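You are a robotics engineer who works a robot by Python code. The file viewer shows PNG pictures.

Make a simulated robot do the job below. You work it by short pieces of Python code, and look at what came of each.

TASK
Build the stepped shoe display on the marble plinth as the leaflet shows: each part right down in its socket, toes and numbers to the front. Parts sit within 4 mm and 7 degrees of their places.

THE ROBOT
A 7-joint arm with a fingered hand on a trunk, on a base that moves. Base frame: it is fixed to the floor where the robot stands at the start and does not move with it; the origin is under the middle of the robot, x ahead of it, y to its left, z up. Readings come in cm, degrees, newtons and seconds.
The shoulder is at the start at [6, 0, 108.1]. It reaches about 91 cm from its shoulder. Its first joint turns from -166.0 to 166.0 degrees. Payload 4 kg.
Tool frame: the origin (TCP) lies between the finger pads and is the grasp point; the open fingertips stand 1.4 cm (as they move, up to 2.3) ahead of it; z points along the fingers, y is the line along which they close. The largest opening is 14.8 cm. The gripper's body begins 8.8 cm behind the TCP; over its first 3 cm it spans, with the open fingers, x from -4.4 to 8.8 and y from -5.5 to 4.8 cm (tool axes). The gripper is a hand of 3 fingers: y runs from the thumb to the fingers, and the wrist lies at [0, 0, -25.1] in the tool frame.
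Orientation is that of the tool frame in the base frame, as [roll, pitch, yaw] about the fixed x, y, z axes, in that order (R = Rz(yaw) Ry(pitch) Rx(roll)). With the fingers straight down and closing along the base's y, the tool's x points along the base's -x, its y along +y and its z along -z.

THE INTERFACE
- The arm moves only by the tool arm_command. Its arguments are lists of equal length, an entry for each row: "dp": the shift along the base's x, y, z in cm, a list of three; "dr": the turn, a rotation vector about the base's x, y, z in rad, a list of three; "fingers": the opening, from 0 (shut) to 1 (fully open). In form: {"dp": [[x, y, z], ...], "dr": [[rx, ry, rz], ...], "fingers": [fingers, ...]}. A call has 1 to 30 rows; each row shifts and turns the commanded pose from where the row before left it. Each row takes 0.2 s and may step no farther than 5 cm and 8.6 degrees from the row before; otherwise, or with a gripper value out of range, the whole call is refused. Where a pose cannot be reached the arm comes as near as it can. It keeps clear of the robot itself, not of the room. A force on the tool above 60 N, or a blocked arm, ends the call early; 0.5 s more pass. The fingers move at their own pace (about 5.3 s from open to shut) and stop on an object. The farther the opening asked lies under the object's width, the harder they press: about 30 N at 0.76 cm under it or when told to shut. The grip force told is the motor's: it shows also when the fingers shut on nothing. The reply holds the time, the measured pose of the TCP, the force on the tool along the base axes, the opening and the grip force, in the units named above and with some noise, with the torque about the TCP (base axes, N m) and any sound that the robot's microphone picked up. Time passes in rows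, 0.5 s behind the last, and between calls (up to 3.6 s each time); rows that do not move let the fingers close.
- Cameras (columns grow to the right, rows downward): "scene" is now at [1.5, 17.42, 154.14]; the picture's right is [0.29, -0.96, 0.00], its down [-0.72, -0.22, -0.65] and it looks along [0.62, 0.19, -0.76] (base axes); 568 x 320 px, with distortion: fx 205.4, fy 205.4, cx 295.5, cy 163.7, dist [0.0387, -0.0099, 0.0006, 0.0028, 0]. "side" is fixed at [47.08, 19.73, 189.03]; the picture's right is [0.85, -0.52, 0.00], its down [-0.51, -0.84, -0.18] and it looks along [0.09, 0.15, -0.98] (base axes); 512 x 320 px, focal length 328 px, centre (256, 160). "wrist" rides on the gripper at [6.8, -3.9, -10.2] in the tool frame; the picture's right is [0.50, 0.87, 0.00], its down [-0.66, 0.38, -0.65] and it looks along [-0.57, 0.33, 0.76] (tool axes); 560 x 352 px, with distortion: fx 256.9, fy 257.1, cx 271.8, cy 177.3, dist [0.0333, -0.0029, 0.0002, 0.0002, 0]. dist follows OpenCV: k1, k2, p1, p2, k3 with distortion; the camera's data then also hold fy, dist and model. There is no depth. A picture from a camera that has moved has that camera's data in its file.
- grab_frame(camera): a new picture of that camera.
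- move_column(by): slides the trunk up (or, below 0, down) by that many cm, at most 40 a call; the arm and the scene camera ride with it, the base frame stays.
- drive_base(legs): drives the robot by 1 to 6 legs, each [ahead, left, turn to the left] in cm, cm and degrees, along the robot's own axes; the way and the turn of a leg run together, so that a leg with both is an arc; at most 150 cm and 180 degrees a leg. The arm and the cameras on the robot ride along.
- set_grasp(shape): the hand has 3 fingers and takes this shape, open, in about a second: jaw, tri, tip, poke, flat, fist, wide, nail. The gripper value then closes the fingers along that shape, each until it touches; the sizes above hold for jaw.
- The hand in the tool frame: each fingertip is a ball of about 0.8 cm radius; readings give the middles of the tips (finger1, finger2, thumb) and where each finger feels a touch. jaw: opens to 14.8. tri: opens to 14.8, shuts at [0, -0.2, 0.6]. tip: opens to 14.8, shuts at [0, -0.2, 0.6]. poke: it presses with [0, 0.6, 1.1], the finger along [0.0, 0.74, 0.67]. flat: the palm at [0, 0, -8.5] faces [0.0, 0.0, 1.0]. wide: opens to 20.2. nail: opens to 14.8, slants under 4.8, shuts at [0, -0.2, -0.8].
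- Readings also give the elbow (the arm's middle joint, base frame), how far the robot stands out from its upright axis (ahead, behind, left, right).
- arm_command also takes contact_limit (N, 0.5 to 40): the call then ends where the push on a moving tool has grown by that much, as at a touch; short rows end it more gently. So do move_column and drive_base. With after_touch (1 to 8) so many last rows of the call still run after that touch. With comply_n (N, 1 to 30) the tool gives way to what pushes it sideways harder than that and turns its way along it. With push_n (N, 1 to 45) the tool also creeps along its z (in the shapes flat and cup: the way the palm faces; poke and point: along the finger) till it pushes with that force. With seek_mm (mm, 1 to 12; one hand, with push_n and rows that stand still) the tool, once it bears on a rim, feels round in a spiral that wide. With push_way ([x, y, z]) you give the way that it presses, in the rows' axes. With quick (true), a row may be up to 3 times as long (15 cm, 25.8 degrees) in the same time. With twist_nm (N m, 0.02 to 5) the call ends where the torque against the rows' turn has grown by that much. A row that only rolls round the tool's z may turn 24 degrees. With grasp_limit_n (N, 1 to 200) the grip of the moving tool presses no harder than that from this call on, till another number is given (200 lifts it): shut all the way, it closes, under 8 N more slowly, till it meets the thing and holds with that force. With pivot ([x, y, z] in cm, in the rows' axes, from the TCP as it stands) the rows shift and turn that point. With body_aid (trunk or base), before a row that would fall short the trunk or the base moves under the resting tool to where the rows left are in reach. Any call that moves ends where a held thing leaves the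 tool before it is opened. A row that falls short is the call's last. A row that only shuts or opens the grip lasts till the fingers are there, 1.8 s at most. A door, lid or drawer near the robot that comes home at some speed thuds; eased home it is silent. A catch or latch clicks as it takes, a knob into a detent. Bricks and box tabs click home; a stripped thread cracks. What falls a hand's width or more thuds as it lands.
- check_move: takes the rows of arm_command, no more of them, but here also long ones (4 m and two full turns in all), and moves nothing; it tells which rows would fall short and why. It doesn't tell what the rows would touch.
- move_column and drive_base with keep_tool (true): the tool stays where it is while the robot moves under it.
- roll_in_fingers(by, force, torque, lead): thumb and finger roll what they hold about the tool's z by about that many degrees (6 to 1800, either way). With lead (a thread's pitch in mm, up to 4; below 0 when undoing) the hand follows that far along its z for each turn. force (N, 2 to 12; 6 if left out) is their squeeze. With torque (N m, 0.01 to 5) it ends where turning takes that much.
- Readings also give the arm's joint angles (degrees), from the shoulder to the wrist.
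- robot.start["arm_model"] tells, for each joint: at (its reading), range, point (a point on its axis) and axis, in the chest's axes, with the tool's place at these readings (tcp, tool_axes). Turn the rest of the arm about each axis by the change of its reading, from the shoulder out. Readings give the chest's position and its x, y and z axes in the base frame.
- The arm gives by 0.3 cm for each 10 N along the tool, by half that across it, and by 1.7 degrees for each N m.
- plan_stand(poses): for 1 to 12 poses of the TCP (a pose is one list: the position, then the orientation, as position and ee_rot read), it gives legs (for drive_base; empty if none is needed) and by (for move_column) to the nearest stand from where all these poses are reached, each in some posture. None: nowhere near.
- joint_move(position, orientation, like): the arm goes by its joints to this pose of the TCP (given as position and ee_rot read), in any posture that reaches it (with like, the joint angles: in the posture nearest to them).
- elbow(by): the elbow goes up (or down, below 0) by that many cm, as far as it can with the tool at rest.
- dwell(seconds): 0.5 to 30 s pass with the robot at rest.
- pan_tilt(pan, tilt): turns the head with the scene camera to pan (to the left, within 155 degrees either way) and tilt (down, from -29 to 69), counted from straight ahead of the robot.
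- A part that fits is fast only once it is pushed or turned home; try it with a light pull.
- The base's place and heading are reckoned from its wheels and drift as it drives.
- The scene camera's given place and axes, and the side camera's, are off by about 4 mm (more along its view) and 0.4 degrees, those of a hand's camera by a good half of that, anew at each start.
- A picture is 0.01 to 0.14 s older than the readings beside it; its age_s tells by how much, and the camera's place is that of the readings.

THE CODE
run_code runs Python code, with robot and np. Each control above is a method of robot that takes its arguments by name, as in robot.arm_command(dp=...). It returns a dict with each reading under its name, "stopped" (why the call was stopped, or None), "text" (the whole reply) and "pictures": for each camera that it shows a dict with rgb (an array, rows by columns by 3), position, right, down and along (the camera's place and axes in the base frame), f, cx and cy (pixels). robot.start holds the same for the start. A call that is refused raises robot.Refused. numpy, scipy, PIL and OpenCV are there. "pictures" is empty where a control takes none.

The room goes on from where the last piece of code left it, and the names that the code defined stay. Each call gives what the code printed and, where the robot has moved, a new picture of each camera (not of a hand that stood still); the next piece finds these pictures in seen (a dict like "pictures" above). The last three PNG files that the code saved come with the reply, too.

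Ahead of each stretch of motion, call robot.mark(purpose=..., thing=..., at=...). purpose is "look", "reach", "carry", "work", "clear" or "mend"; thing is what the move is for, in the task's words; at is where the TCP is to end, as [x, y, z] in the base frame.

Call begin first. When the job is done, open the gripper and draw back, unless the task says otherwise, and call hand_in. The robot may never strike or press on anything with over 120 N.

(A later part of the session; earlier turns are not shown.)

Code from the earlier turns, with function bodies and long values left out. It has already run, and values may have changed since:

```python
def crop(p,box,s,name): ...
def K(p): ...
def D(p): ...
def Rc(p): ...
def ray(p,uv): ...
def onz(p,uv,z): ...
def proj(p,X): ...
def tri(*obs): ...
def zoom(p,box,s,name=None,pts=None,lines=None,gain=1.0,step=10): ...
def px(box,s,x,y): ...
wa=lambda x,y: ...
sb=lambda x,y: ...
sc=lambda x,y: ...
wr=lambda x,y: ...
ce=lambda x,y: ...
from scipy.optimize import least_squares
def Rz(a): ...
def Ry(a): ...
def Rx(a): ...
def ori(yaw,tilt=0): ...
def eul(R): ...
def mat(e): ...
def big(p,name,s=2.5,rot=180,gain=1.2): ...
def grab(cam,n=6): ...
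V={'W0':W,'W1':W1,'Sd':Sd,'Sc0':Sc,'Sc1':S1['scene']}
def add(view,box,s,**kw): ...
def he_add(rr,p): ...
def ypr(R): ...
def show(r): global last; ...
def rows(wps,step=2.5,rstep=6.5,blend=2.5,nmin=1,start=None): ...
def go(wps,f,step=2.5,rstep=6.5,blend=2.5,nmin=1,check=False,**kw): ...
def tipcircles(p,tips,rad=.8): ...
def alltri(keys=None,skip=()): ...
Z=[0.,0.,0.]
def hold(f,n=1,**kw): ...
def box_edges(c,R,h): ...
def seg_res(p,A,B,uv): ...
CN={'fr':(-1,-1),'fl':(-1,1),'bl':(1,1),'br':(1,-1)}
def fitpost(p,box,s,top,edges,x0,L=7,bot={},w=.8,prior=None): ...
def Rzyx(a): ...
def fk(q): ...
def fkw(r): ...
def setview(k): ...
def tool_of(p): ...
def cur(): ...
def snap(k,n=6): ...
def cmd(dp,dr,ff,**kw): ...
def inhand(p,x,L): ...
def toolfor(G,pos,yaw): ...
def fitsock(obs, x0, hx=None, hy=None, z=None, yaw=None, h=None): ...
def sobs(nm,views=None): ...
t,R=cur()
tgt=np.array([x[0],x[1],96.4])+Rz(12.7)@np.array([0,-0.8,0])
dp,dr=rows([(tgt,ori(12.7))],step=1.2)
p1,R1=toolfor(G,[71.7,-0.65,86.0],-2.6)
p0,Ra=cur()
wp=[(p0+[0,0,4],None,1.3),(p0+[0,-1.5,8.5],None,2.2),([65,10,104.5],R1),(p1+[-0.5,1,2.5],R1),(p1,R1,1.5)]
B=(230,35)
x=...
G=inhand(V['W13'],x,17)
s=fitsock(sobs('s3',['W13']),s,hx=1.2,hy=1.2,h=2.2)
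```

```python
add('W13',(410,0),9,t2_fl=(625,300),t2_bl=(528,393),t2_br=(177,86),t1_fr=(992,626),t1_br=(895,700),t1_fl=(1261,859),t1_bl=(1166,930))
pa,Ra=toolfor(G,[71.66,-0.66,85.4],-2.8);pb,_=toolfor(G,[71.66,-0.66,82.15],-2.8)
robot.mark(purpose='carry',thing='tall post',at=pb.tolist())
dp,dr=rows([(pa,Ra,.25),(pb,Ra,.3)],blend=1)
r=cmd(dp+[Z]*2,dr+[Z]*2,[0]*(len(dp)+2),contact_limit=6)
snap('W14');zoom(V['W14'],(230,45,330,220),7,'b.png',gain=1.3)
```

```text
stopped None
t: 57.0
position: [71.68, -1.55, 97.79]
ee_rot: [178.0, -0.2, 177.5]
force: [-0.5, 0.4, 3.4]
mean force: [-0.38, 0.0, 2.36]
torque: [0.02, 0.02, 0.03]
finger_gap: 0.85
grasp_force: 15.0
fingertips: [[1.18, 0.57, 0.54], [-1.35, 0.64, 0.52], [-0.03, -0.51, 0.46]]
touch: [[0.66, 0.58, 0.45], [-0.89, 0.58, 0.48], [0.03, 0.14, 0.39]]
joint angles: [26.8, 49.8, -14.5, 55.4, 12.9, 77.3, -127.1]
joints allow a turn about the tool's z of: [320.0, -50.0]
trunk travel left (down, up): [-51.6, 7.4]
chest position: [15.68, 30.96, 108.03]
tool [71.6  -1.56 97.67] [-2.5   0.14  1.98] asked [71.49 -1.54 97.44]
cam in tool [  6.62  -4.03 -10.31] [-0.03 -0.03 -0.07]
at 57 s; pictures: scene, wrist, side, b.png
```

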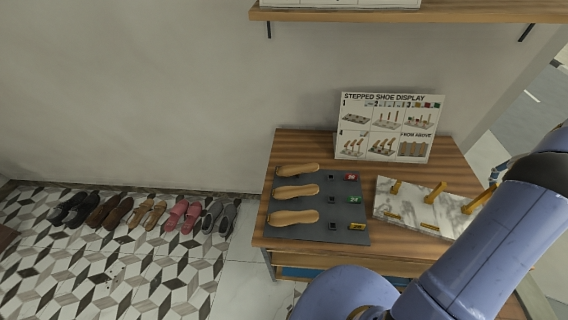

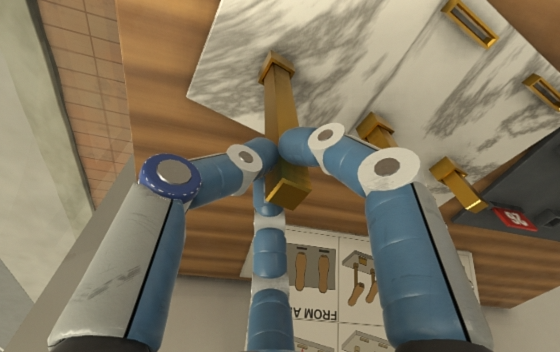

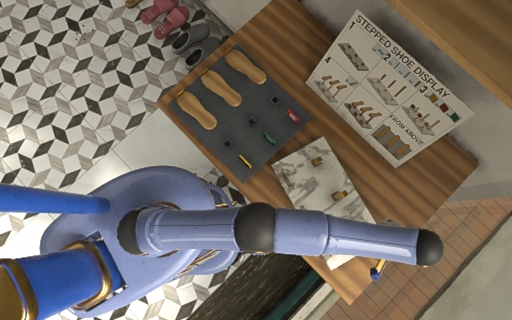

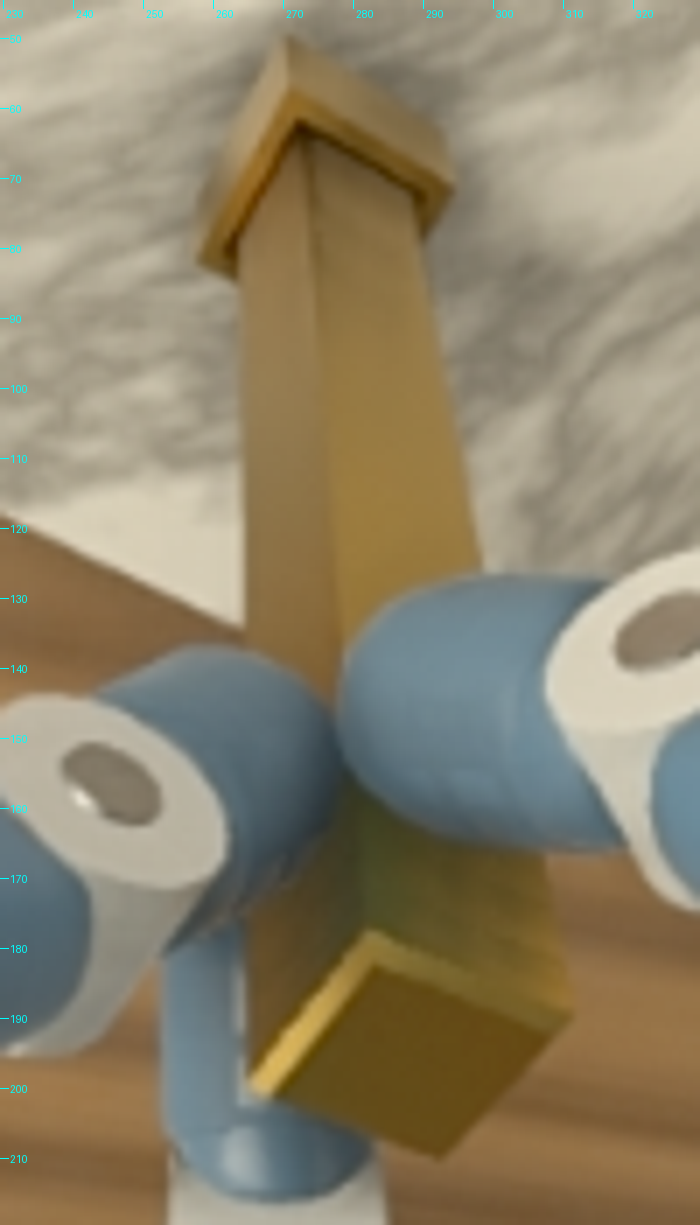

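```python
alltri(('ye','gr','re','t1','t2','pl','mat'),skip=('W0',))
s=fitsock(sobs('t1',['W9','W13','W1']),np.array([61.7,24.7,83.5,-2.6,.6,2.9,1.]))
s=fitsock(sobs('t2',['W13']),s,z=s[2],hx=s[4],hy=s[5],yaw=-2.8)
zoom(V['W12'],(110,0,240,155),8,'a.png',gain=1.5)
zoom(V['W8'],(95,0,235,85),9,'b.png',gain=1.5)
zoom(V['W3'],(15,140,135,300),7,'c.png',gain=1.5)
```

```text
gr_bl [63.72 41.48 85.16] {'W1': [0.0, 0.0], 'W11': [-0.0, -0.1]}
re_bl [74.75 43.84 84.92] {'W1': [0.2, 0.1], 'W7': [-0.4, -0.5]}
pl_fl [60.22 31.32 82.4 ] {'W1': [0.0, 0.1], 'W9': [0.1, -0.2]}
t1_bl [62.33 27.69 83.41] {'W1': [0.1, 0.4], 'W9': [0.5, -0.6], 'W13': [-0.2, 0.0]}
t1_fl [61.27 27.71 83.41] {'W1': [0.1, 0.3], 'W9': [0.2, -0.2], 'W13': [0.0, -0.2]}
t1_br [62.03 22.22 83.1 ] {'W9': [0.4, -0.4], 'W13': [-0.4, 0.2]}
ye_bl [53.04 39.21 85.14] {'W1': [0.7, -0.2], 'W2': [-0.5, -0.1], 'W3': [-0.0, 0.6], 'W4': [-1.0, -0.4]}
ye_br [54.07 34.37 85.14] {'W2': [-0.2, -0.4], 'W3': [0.7, 1.0], 'W4': [-0.4, -0.4]}
ye_fr [53.71 34.27 85.09] {'W2': [-0.1, -0.5], 'W3': [1.3, 1.1], 'W4': [-1.0, -0.3]}
t1_fr [61.06 21.98 83.49] {'W9': [0.2, -0.2], 'W13': [-0.2, 0.1]}
sock [61.69 24.85 83.41 -2.4   0.53  2.84  0.92] res [-0.13  0.34  0.23 -0.56 -0.36  0.04  0.07  0.4   0.08 -0.01 -0.04 -0.06 -0.03 -0.23 -0.26  0.84  0.29 -0.12 -0.2  -0.04 -0.2  -0.06  0.28 -0.11]
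sock [61.1  12.36 83.41 -2.81  0.53  2.84  0.92] res [-0.02  0.12  0.05  0.16 -0.04 -0.31]
at 57 s; pictures: a.png, b.png, c.png
```

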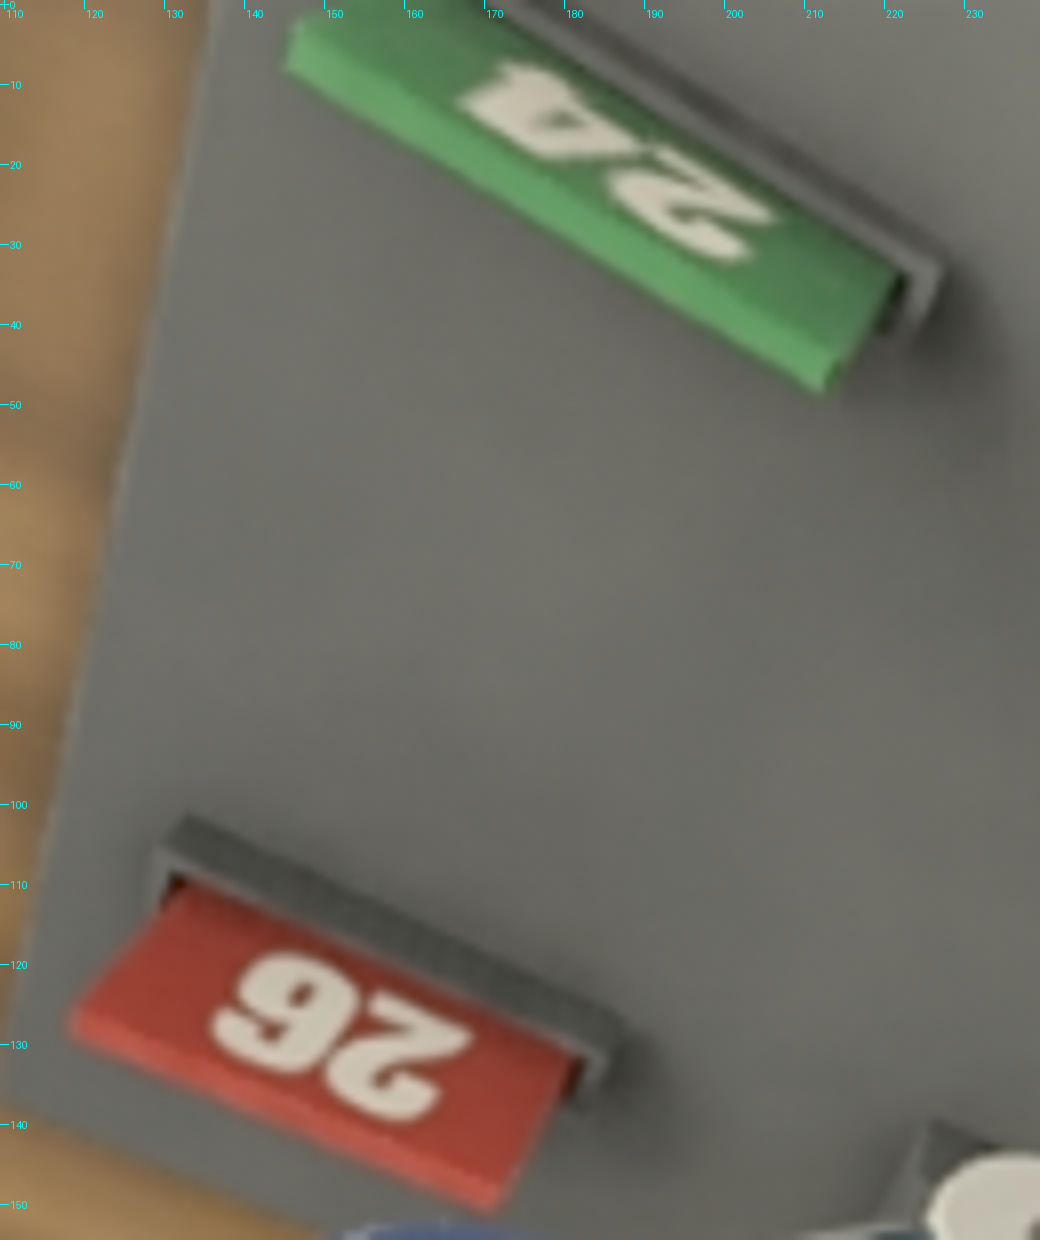

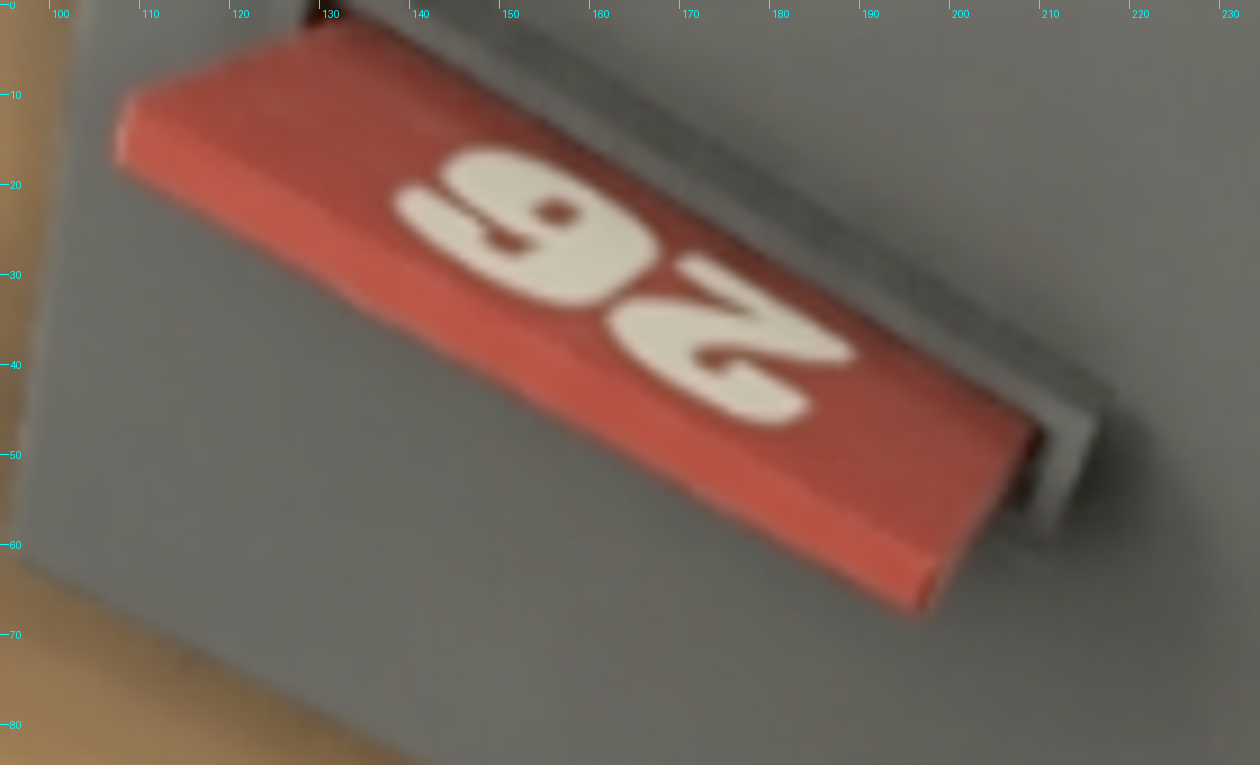

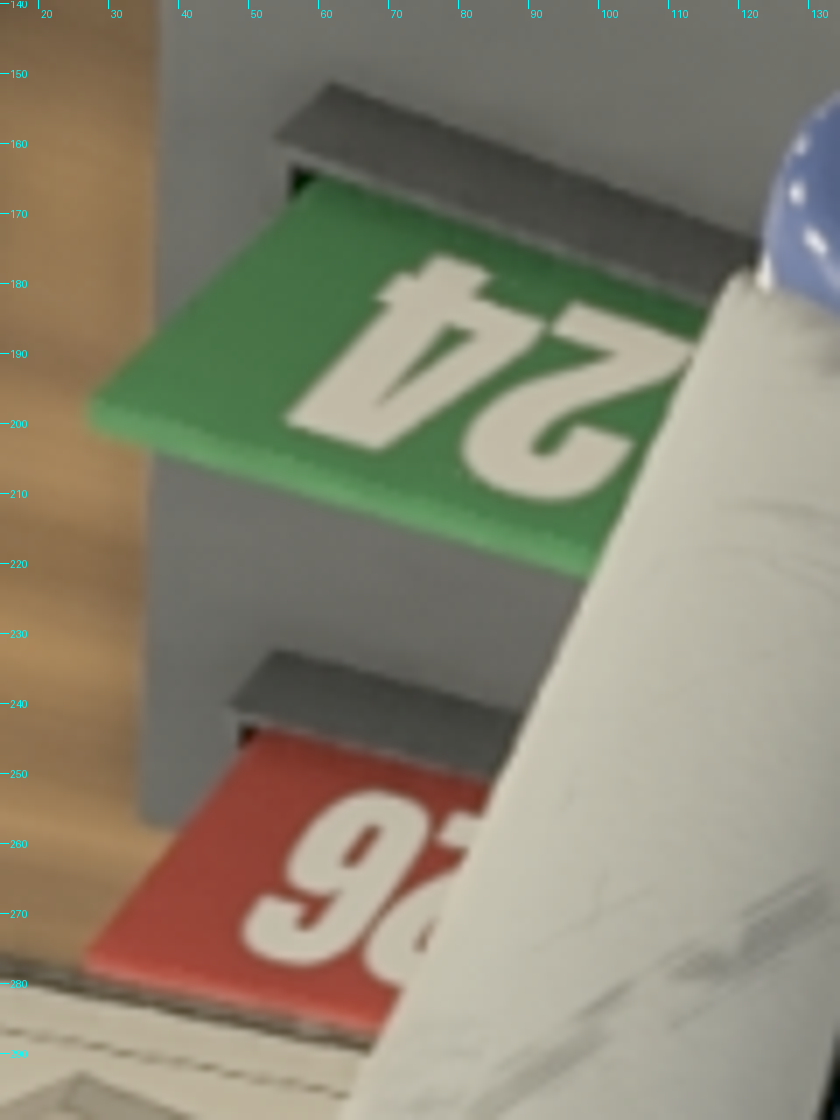

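```python
add('W12',(110,0),8,gr_br=(282,67),gr_fr=(296,24),gr_bl=(822,398),re_bl=(495,1217),re_br=(69,1034))
add('W8',(95,0),9,re_br=(113,162),re_fr=(129,96),re_bl=(924,619))
add('W3',(15,140),7,gr_fr=(87,406),gr_br=(90,432))
PL={}
for nm,c in (('gr',[64.2,39]),('re',[74.9,41.4]),('ye',[53.4,36.7])):
    PL[nm]=fitsock(sobs(nm,[v for v in V if v!='W0']),np.array(c+[85,12.6,.2,2.5,4]))
p0,Ra=cur()
robot.mark(purpose='clear',thing='tall post',at=(p0+[0,0,5]).tolist())
r=hold(0.26,1); p0,Ra=cur()
Rp=ori(12.6-90)
pm=np.r_[PL['gr'][:2],87.3]+Rp@np.array([0,.2,0])
robot.mark(purpose='reach',thing='green number plate 24',at=pm.tolist())
r=go([(p0+[0,0.2,4.5],None,1.6),(p0+[-2,3,6.5],ori(-8)),(pm+[-0.5,-4,8],Rp),(pm+[0,0,3],Rp,2),(pm,None,1.5)],lambda u:0.26 if u<.4 else 0.2,step=3)
snap('W15');big(V['W15'],'a.png');zoom(V['W15'],(200,60,350,210),8,'b.png',gain=1.5)
```

```text
sock [64.06 39.04 85.18 11.97  0.19  2.46  4.  ] res [ 0.62  0.19  0.19  0.12 -0.29 -0.28 -0.    0.2  -0.1   0.16  0.12 -0.26  0.7   0.39 -0.74 -0.35]
sock [75.04 41.39 84.83 12.03  0.22  2.54  4.  ] res [ 0.91 -0.11  0.79 -0.22  0.35 -0.17 -1.24  0.32  0.33 -0.57 -1.03 -0.    1.62 -0.58  0.15 -0.06 -0.4   0.67]
sock [53.3  36.78 85.23 12.09  0.2   2.47  4.  ] res [ 0.81 -0.56 -0.13 -0.27  0.27  0.71 -0.59 -0.26  0.16 -0.62  0.58  0.88 -0.33 -0.47  0.17 -0.8   0.72  0.93 -1.2  -0.4 ]
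stopped None
t: 58.4
position: [71.73, -1.59, 97.6]
ee_rot: [178.0, -0.2, 177.5]
force: [-0.4, -0.4, -0.6]
mean force: [-0.25, 0.04, 1.05]
torque: [0.0, -0.02, 0.0]
finger_gap: 4.12
grasp_force: 0.1
fingertips: [[2.39, 1.42, 0.57], [-2.46, 1.36, 0.48], [0.0, -2.7, 0.55]]
joint angles: [26.8, 49.9, -14.5, 55.6, 12.9, 77.1, -127.2]
joints allow a turn about the tool's z of: [320.0, -50.0]
trunk travel left (down, up): [-51.6, 7.4]
chest position: [15.7, 30.96, 108.03]
tool [71.58 -1.56 97.44] [-2.44  0.24  2.02] asked [71.6  -1.56 97.67]
stopped None
t: 63.7
position: [64.41, 39.11, 87.39]
ee_rot: [-179.8, -0.2, 102.6]
force: [1.0, -0.7, -0.4]
torque: [0.02, -0.02, 0.01]
finger_gap: 3.02
grasp_force: 0.0
fingertips: [[1.96, 1.1, 0.57], [-1.89, 1.08, 0.62], [-0.07, -2.31, 0.59]]
joint angles: [-29.0, 32.4, -22.6, 110.5, 18.8, 40.8, -17.6]
joints allow a turn about the tool's z of: [220.0, -220.0]
trunk travel left (down, up): [-51.6, 7.4]
chest position: [15.7, 30.97, 107.99]
tool [64.3  39.08 87.25] [-77.42   0.28  -0.1 ] asked [64.25 39.08 87.3 ]
cam in tool [  6.7   -3.84 -10.29] [ 0.13 -0.05  0.02]
at 64 s; pictures: scene, wrist, side, a.png, b.png
```

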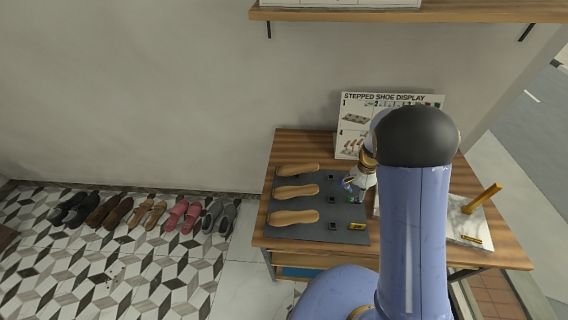

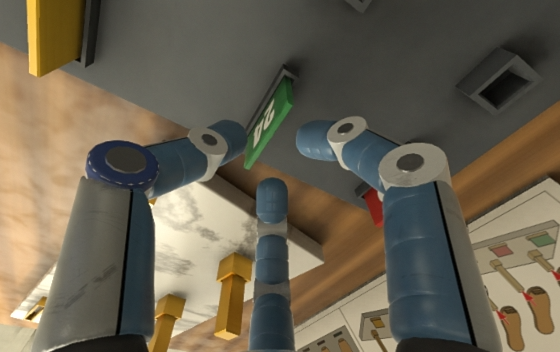

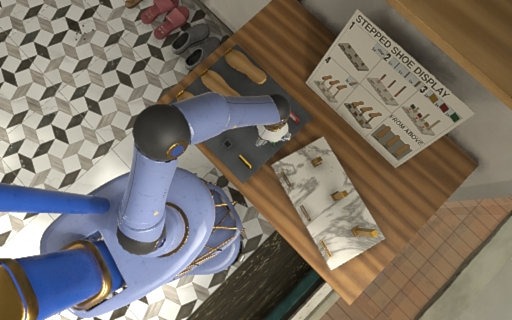

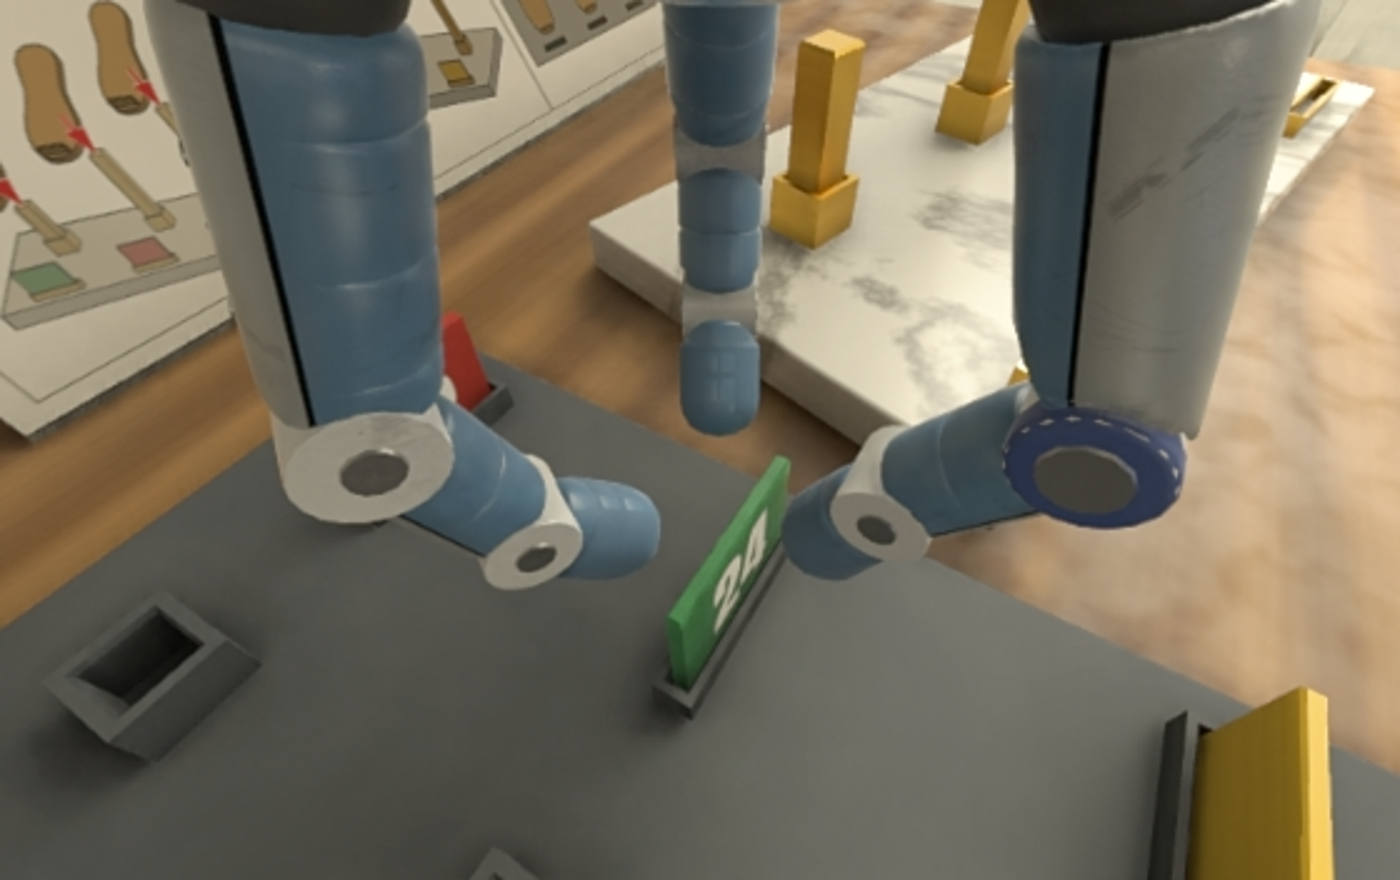

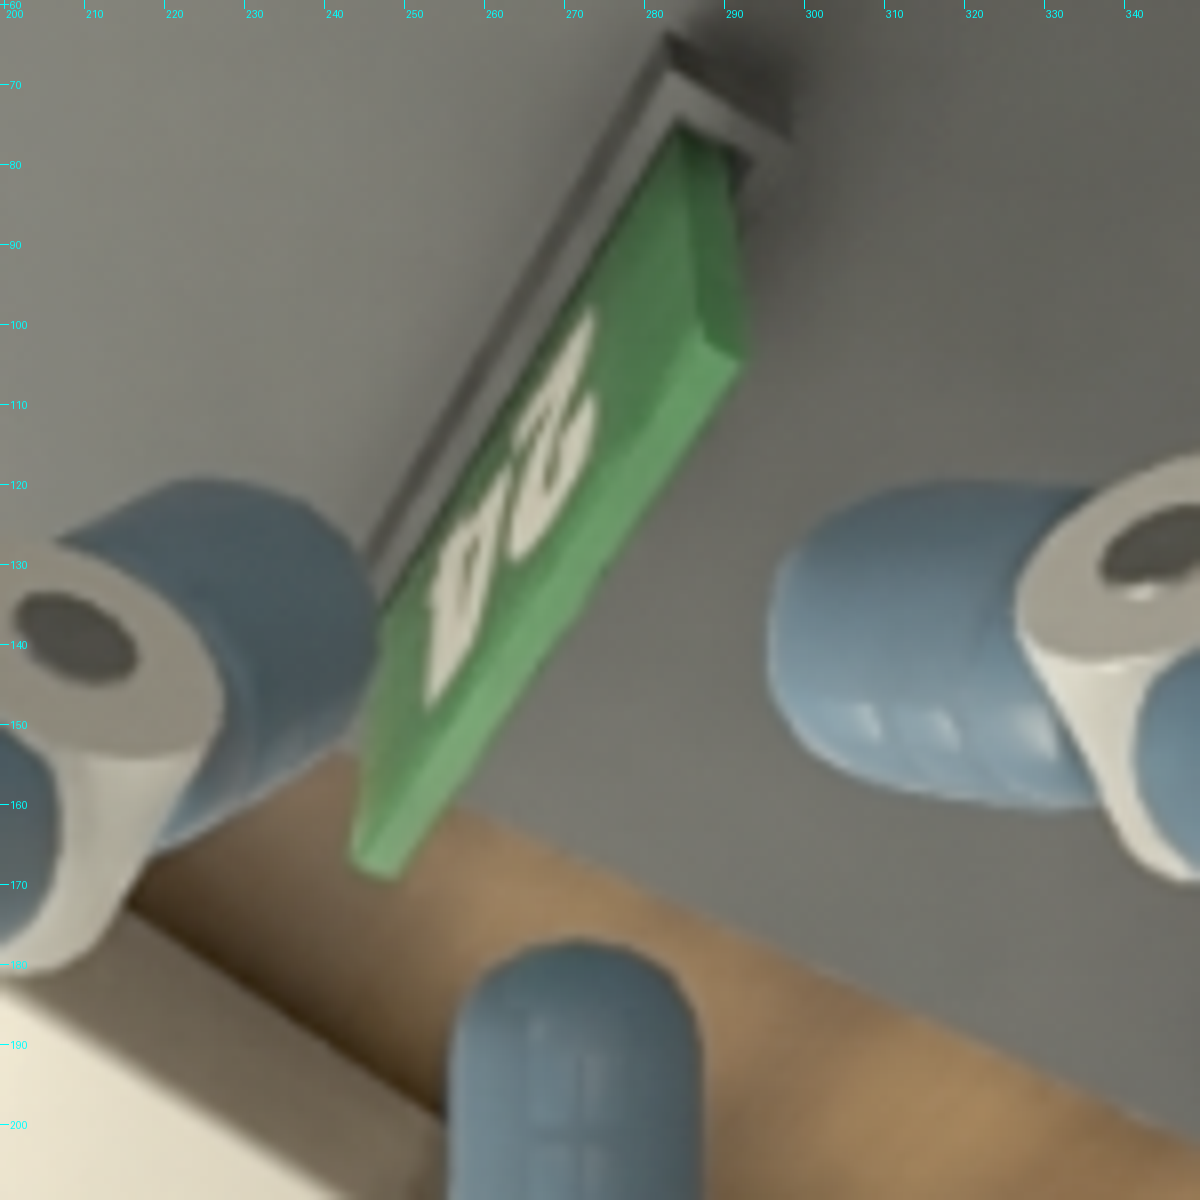

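```python
def fitbox(p,box,s,top,edges,x0,L=4,bot={},w=(.2,2.5),prior=None,tedges={},bedges={}):
    def f(x):
        R=Rzyx(x[3:]); e=[]
        C=lambda k,z:x[:3]+R@np.array([CN[k][0]*w[0],CN[k][1]*w[1],z])
        for k,q in top.items(): e+=list(proj(p,C(k,-.03))[0]-px(box,s,*q))
        for k,q in bot.items(): e+=list(proj(p,C(k,-L+.03))[0]-px(box,s,*q))
        for k,qs in edges.items():
            for q in qs: e.append(seg_res(p,C(k,0),C(k,-L),px(box,s,*q)))
        for dd,z in ((tedges,-.03),(bedges,-L+.03)):
            for k,qs in dd.items():
                for q in qs: e.append(seg_res(p,C(k[:2],z),C(k[2:],z),px(box,s,*q)))
        if prior: e+=list(prior(x,R))
        return e
    o=least_squares(f,np.array(x0,float)); sd=np.sqrt(np.diag(np.linalg.pinv(o.jac.T@o.jac)))*.4
    print('fit',o.x,'sd',sd,'res',o.fun); return o.x
B=(200,60)
x=fitbox(V['W15'],B,8,dict(fl=(702,338),bl=(748,364),fr=(347,862),br=(394,884)),dict(bl=[(727,170)],fl=[(682,150)]),[64,39,85.1,12.3,0,0],prior=lambda x,R:[(x[2]-85.1)*5,x[4]*2,x[5]*2])
t,R=cur();print(R.T@(x[:3]-t))
add('W15',B,8,gr_fl=(702,338),gr_bl=(748,364),gr_fr=(347,862),gr_br=(394,884))
assert np.linalg.norm(x[:3]-[64.06,39.04,85.1])<.5
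Rp=ori(12.3-90)
tgt=np.array([x[0],x[1],84.65])+Rp@np.array([0,0.15,0])
robot.mark(purpose='reach',thing='green number plate 24',at=tgt.tolist())
dp,dr=rows([(tgt,Rp)],step=1.0)
r=cmd(dp+[Z]*3,dr+[Z]*3,[0.13]*len(dp)+[0]*3,grasp_limit_n=12)
snap('W16');zoom(V['W16'],(200,70,350,220),8,'b.png',gain=1.7)
```

```text
fit [64.07 38.81 85.03 11.67 -0.04  0.08] sd [0.02 0.02 0.05 0.27 0.19 0.19] res [-0.23 -0.37  0.54  0.19  0.01  0.21 -0.12  0.05  0.25  0.03 -0.33 -0.09  0.17]
[-0.22 -0.28  2.22]
stopped None
t: 66.9
position: [64.14, 39.02, 84.85]
ee_rot: [179.6, 0.0, 102.4]
force: [0.2, 0.2, 0.3]
mean force: [0.61, 0.07, -0.54]
torque: [0.02, -0.04, 0.02]
finger_gap: 0.33
grasp_force: 12.2
fingertips: [[0.59, 0.48, 0.52], [-0.48, 0.46, 0.56], [0.01, -1.14, 0.6]]
touch: [-, -, [0.11, -0.63, 0.48]]
joint angles: [-27.9, 34.9, -21.0, 111.9, 20.3, 36.5, -18.7]
joints allow a turn about the tool's z of: [230.0, -220.0]
trunk travel left (down, up): [-51.6, 7.4]
chest position: [15.7, 30.97, 107.99]
tool [64.03 39.   84.72] [-77.56   0.07   0.26] asked [64.22 38.84 84.65]
cam in tool [  6.68  -3.75 -10.22] [ 0.05 -0.06  0.08]
at 67 s; pictures: scene, wrist, side, b.png
```

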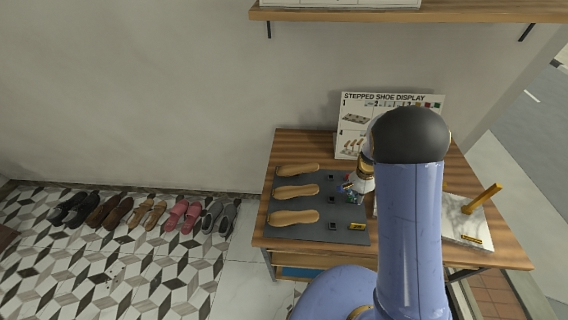

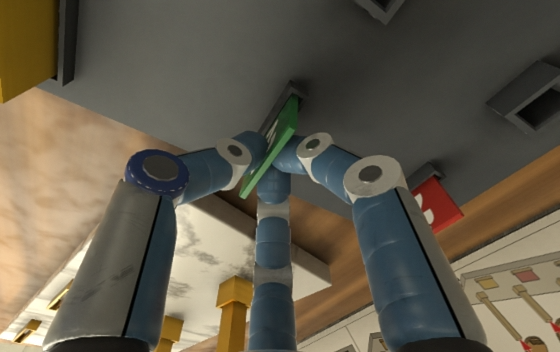

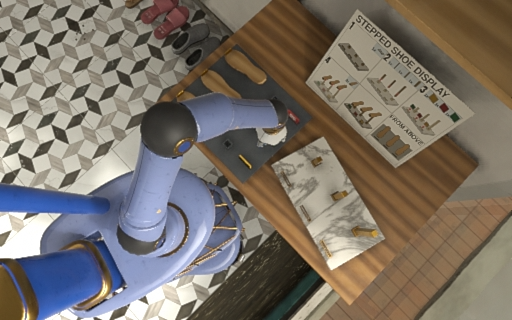

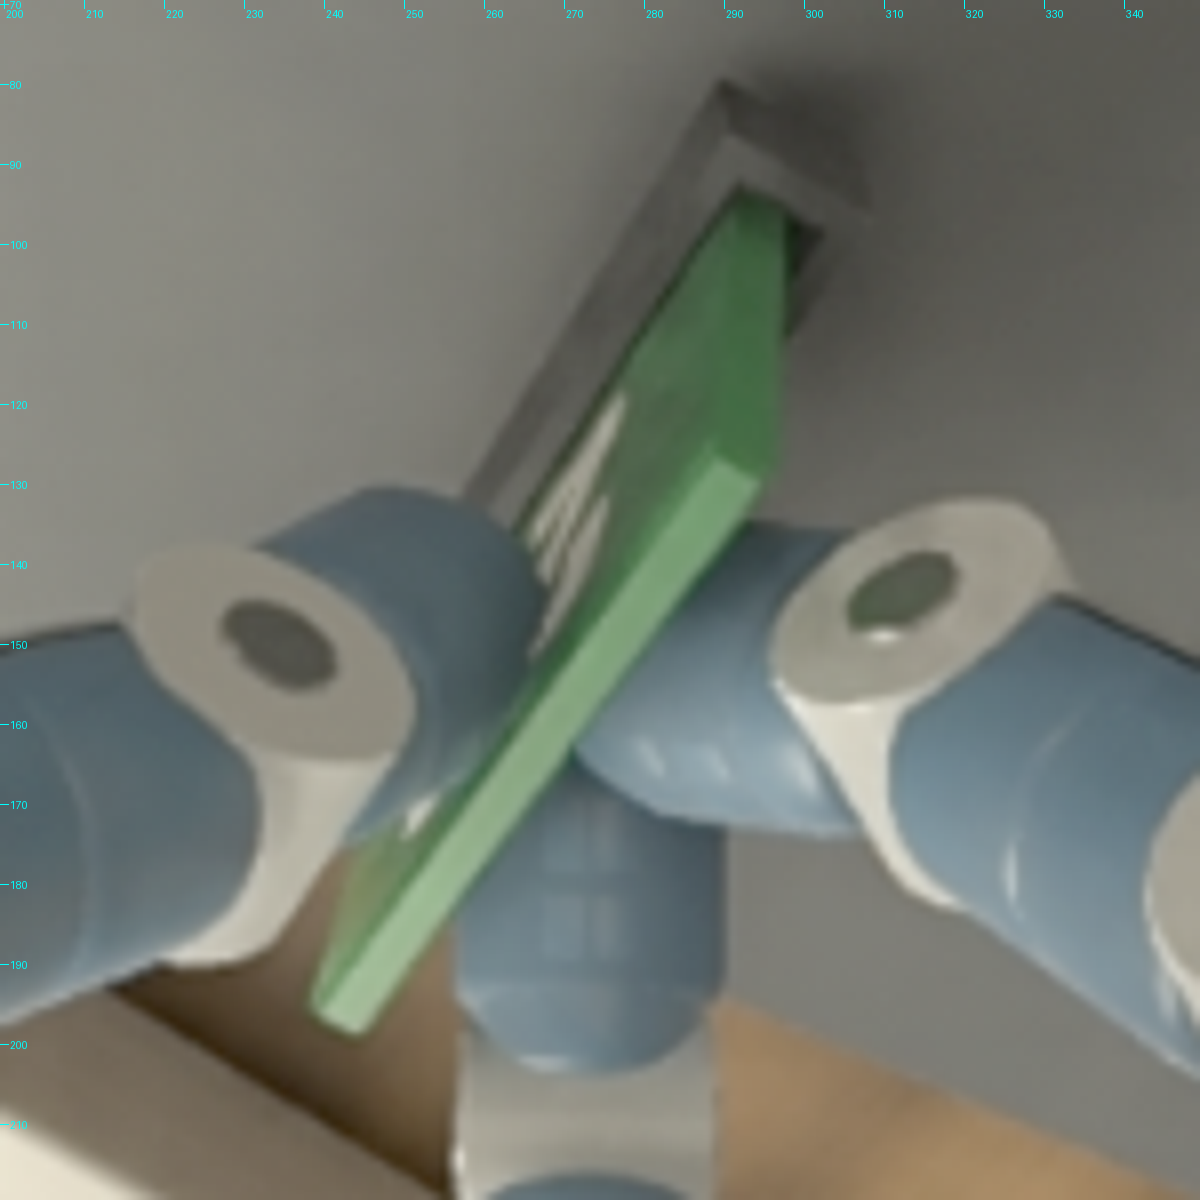

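```python
B=(200,70)
x=fitbox(V['W16'],B,8,dict(fl=(716,450),bl=(772,479),fr=(305,1006),br=(360,1039)),dict(bl=[(786,215),(782,350)],fl=[(741,205)],fr=[(353,850)]),[64,39,85.1,12.3,0,0],tedges=dict(blbr=[(570,755),(740,530)]))
G=inhand(V['W16'],x,4);t,R=cur();print(R.T@(x[:3]-t))
```

```text
fit [63.76 38.71 84.98 11.12 -7.23 -0.87] sd [0.08 0.09 0.17 0.47 0.89 1.48] res [-0.16 -0.51  0.36  0.57  0.12  0.37 -0.34 -0.46 -0.13  0.13  0.23 -0.31 -0.05 -0.02]
bottom world [64.26 38.74 81.01] in tool [-0.31  0.15  3.71]
[-0.23 -0.33 -0.26]
at 67 s; pictures: none, as the robot has not moved
```

```python
p1,R1=toolfor(G,[61.69,24.7,84.6],-2.7);p0,Ra=cur();print(p1,ypr(R1))
up=Rzyx(x[3:])[:,2]
robot.mark(purpose='carry',thing='green number plate 24',at=p1.tolist())
dp,dr=rows([(p0+up*2.5,None,1.0),(p0+[-.8,-1.5,6],None,1.8),(p1+[0,1,2.5],R1),(p1,R1,1.2)],step=2.5)
r=cmd([Z]+dp,[Z]+dr,[0]*(len(dp)+1),grasp_limit_n=20)
snap('W17');big(V['W17'],'a.png');zoom(V['W17'],(200,60,350,210),8,'b.png',gain=1.3)
```

```text
[61.99 24.93 88.3 ] [-91.4    1.1   -6.95]
stopped None
t: 70.6
position: [62.08, 24.83, 88.39]
ee_rot: [-172.9, -0.9, 88.7]
force: [0.0, -0.4, -0.3]
torque: [-0.04, -0.01, -0.03]
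finger_gap: 0.36
grasp_force: 20.4
fingertips: [[0.5, 0.48, 0.52], [-0.49, 0.32, 0.47], [-0.01, -0.97, 0.5]]
touch: [-, -, [-0.08, -0.53, 0.48]]
joint angles: [-14.3, 33.4, -28.8, 109.0, 19.8, 50.1, -24.2]
joints allow a turn about the tool's z of: [230.0, -220.0]
trunk travel left (down, up): [-51.6, 7.4]
chest position: [15.7, 30.97, 108.06]
tool [62.1  24.77 88.31] [-91.34   0.95  -7.08] asked [61.99 24.93 88.3 ]
cam in tool [  6.65  -3.86 -10.16] [-0.05 -0.07  0.03]
at 71 s; pictures: scene, wrist, side, a.png, b.png
```

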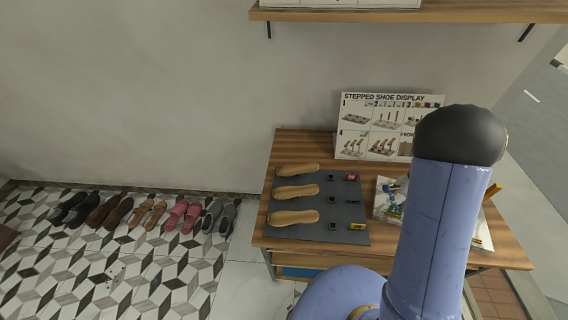

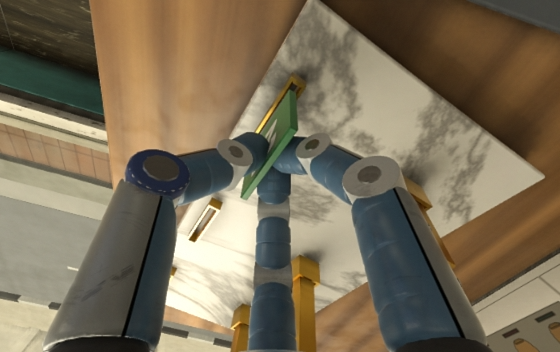

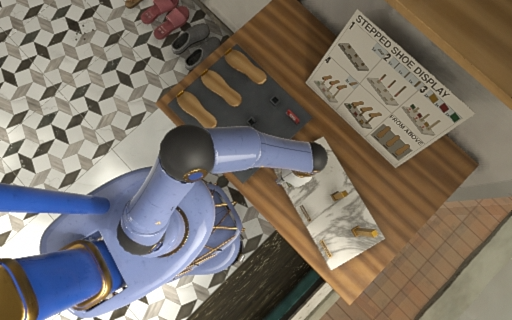

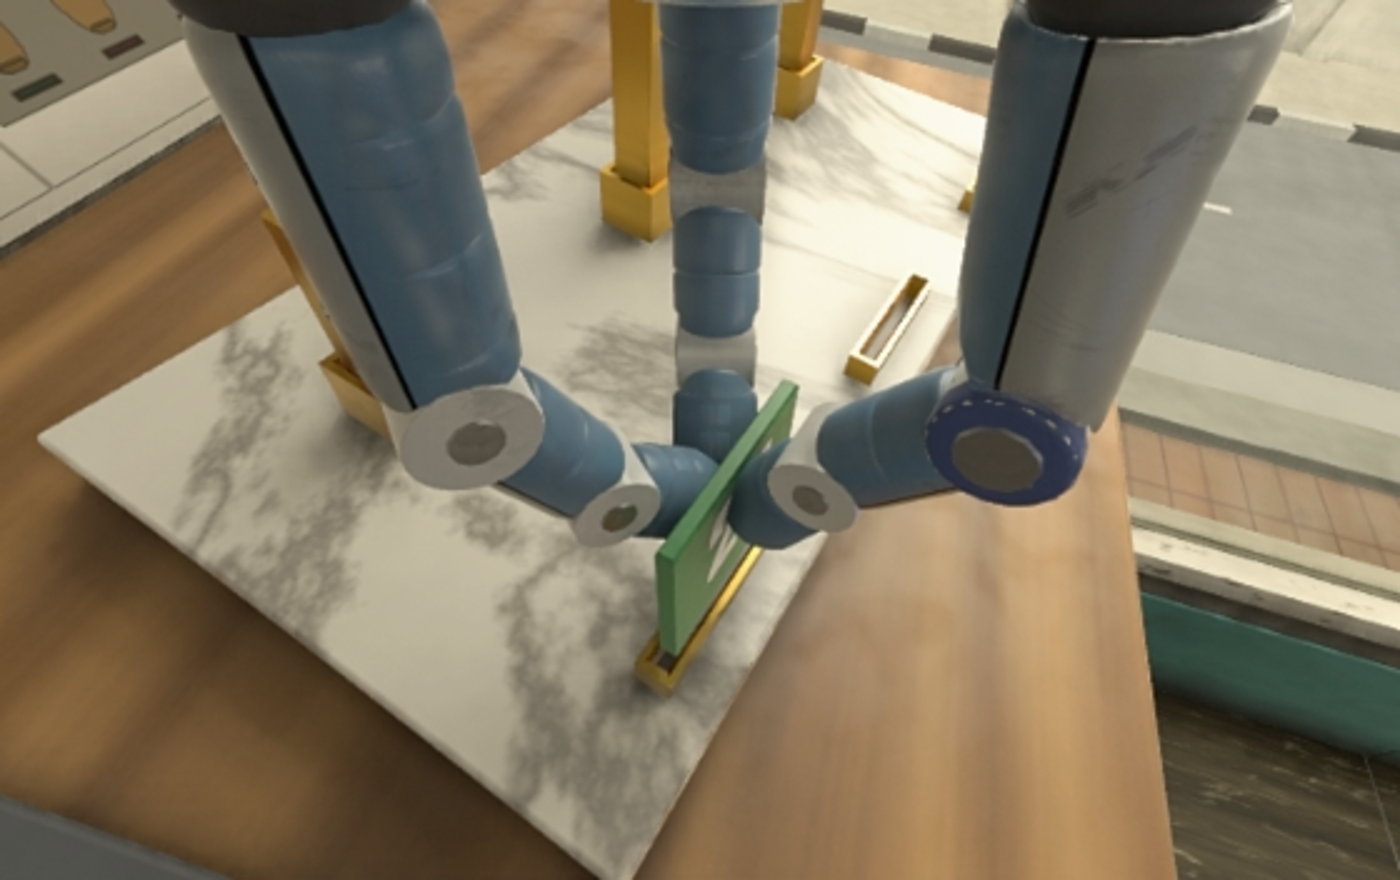

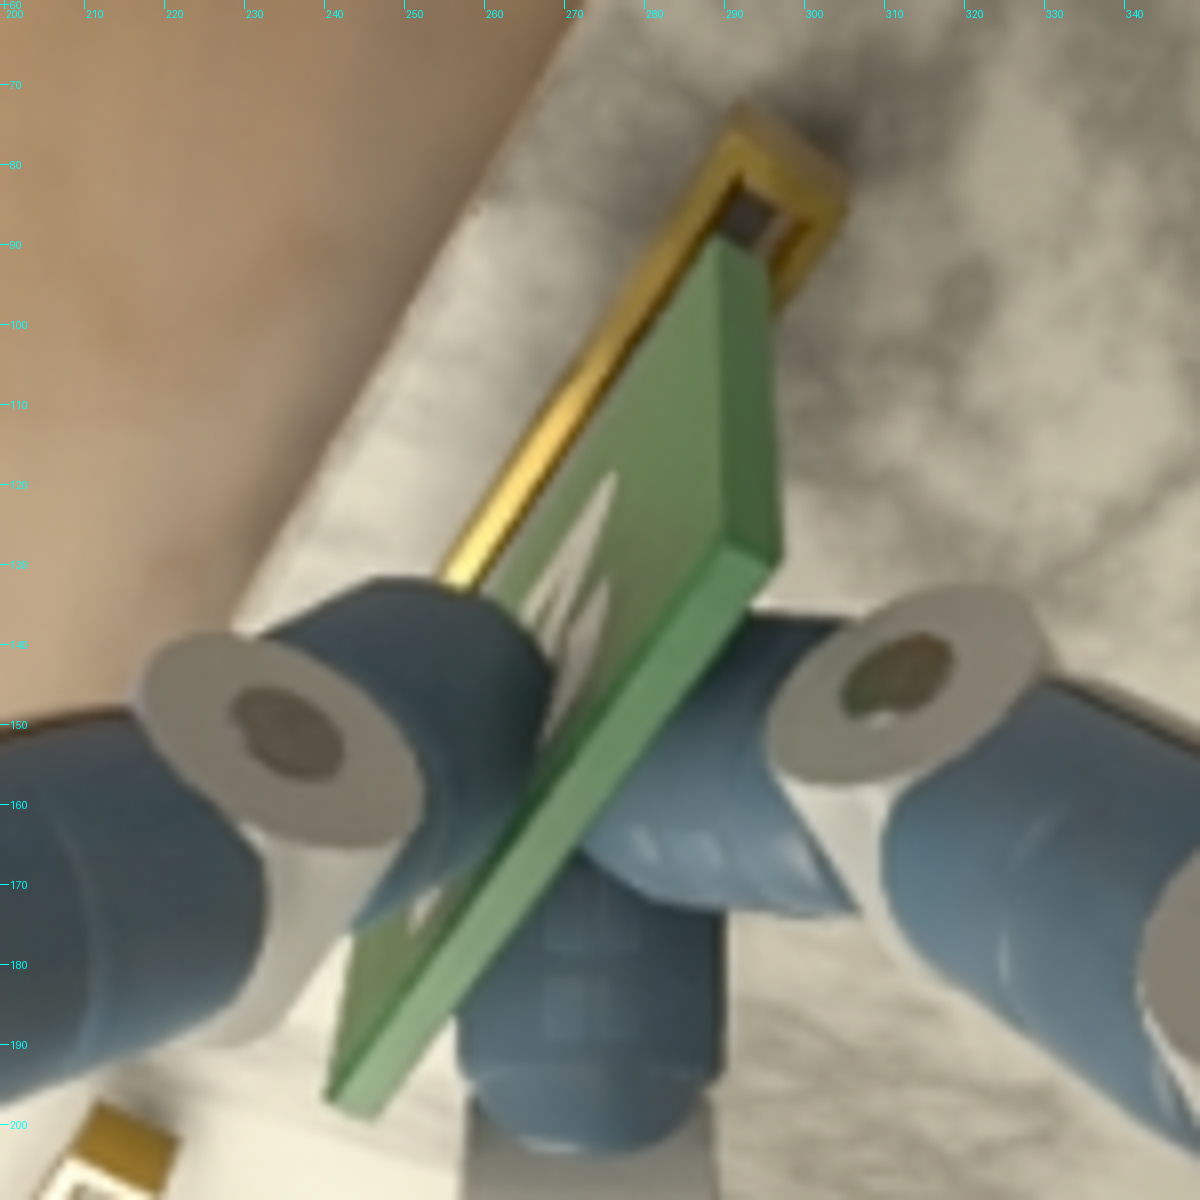

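```python
B=(200,60)
x=fitbox(V['W17'],B,8,dict(fl=(725,535),bl=(785,565),fr=(321,1100),br=(374,1125)),dict(bl=[(778,400)],fl=[(722,400)],fr=[(353,935)]),[61.7,24.7,88.6,-2.7,0,0],bot=dict(fl=(718,231),bl=(767,262)),tedges=dict(blbr=[(580,848),(748,612)]),bedges=dict(flfr=[(482,590),(600,412)]))
G=inhand(V['W17'],x,4)
s=fitbox(V['W17'],B,8,dict(bl=(849,211)),{},[61.7,24.7,83.42,-2.7,0,0],L=.95,w=(.53,2.84),bot=dict(fl=(745,97)),tedges=dict(flfr=[(440,573),(560,392)],blbr=[(775,320)]),prior=lambda x,R:[(x[2]-83.45)*30,x[4]*20,x[5]*20,(x[3]+2.8)*1])
def plinth_lines(c,yaw=-2.85):
    L=[];c=np.array(c,float);R=Rz(yaw)
    for y in(-12.5,0,12.5):
        L+=box_edges(c+R@[0,y,1.1],R,[1.2,1.2,1.1])+box_edges(c+R@[-11.22,y,.47],R,[.53,2.84,.47])
    return L+box_edges(c+R@[-3,0,-1],R,[10,18.85,1])
c=s[:3]-Rz(-2.85)@[-11.22,12.5,.95];print(c)
zoom(V['W17'],(170,0,560,345),4,'a.png',lines=plinth_lines(c))
```

```text
fit [61.82 24.74 88.96 -1.09  5.32  2.39] sd [0.01 0.02 0.04 0.19 0.22 0.25] res [-0.18 -0.34  0.3   0.23 -0.11  0.07 -0.01 -0.28 -0.24 -0.08 -0.07 -0.21  0.24  0.21  0.22 -0.17  0.57  0.66  0.12]
bottom world [61.45 24.91 84.98] in tool [ 0.08 -0.24  3.38]
fit [61.63 24.74 83.45 -3.23 -0.    0.  ] sd [0.01 0.02 0.01 0.28 0.02 0.02] res [ 0.44  0.02 -0.75 -0.2   0.24  0.14  0.01 -0.02 -0.01  0.   -0.43]
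[72.21 11.7  82.5 ]
at 71 s; pictures: a.png
```

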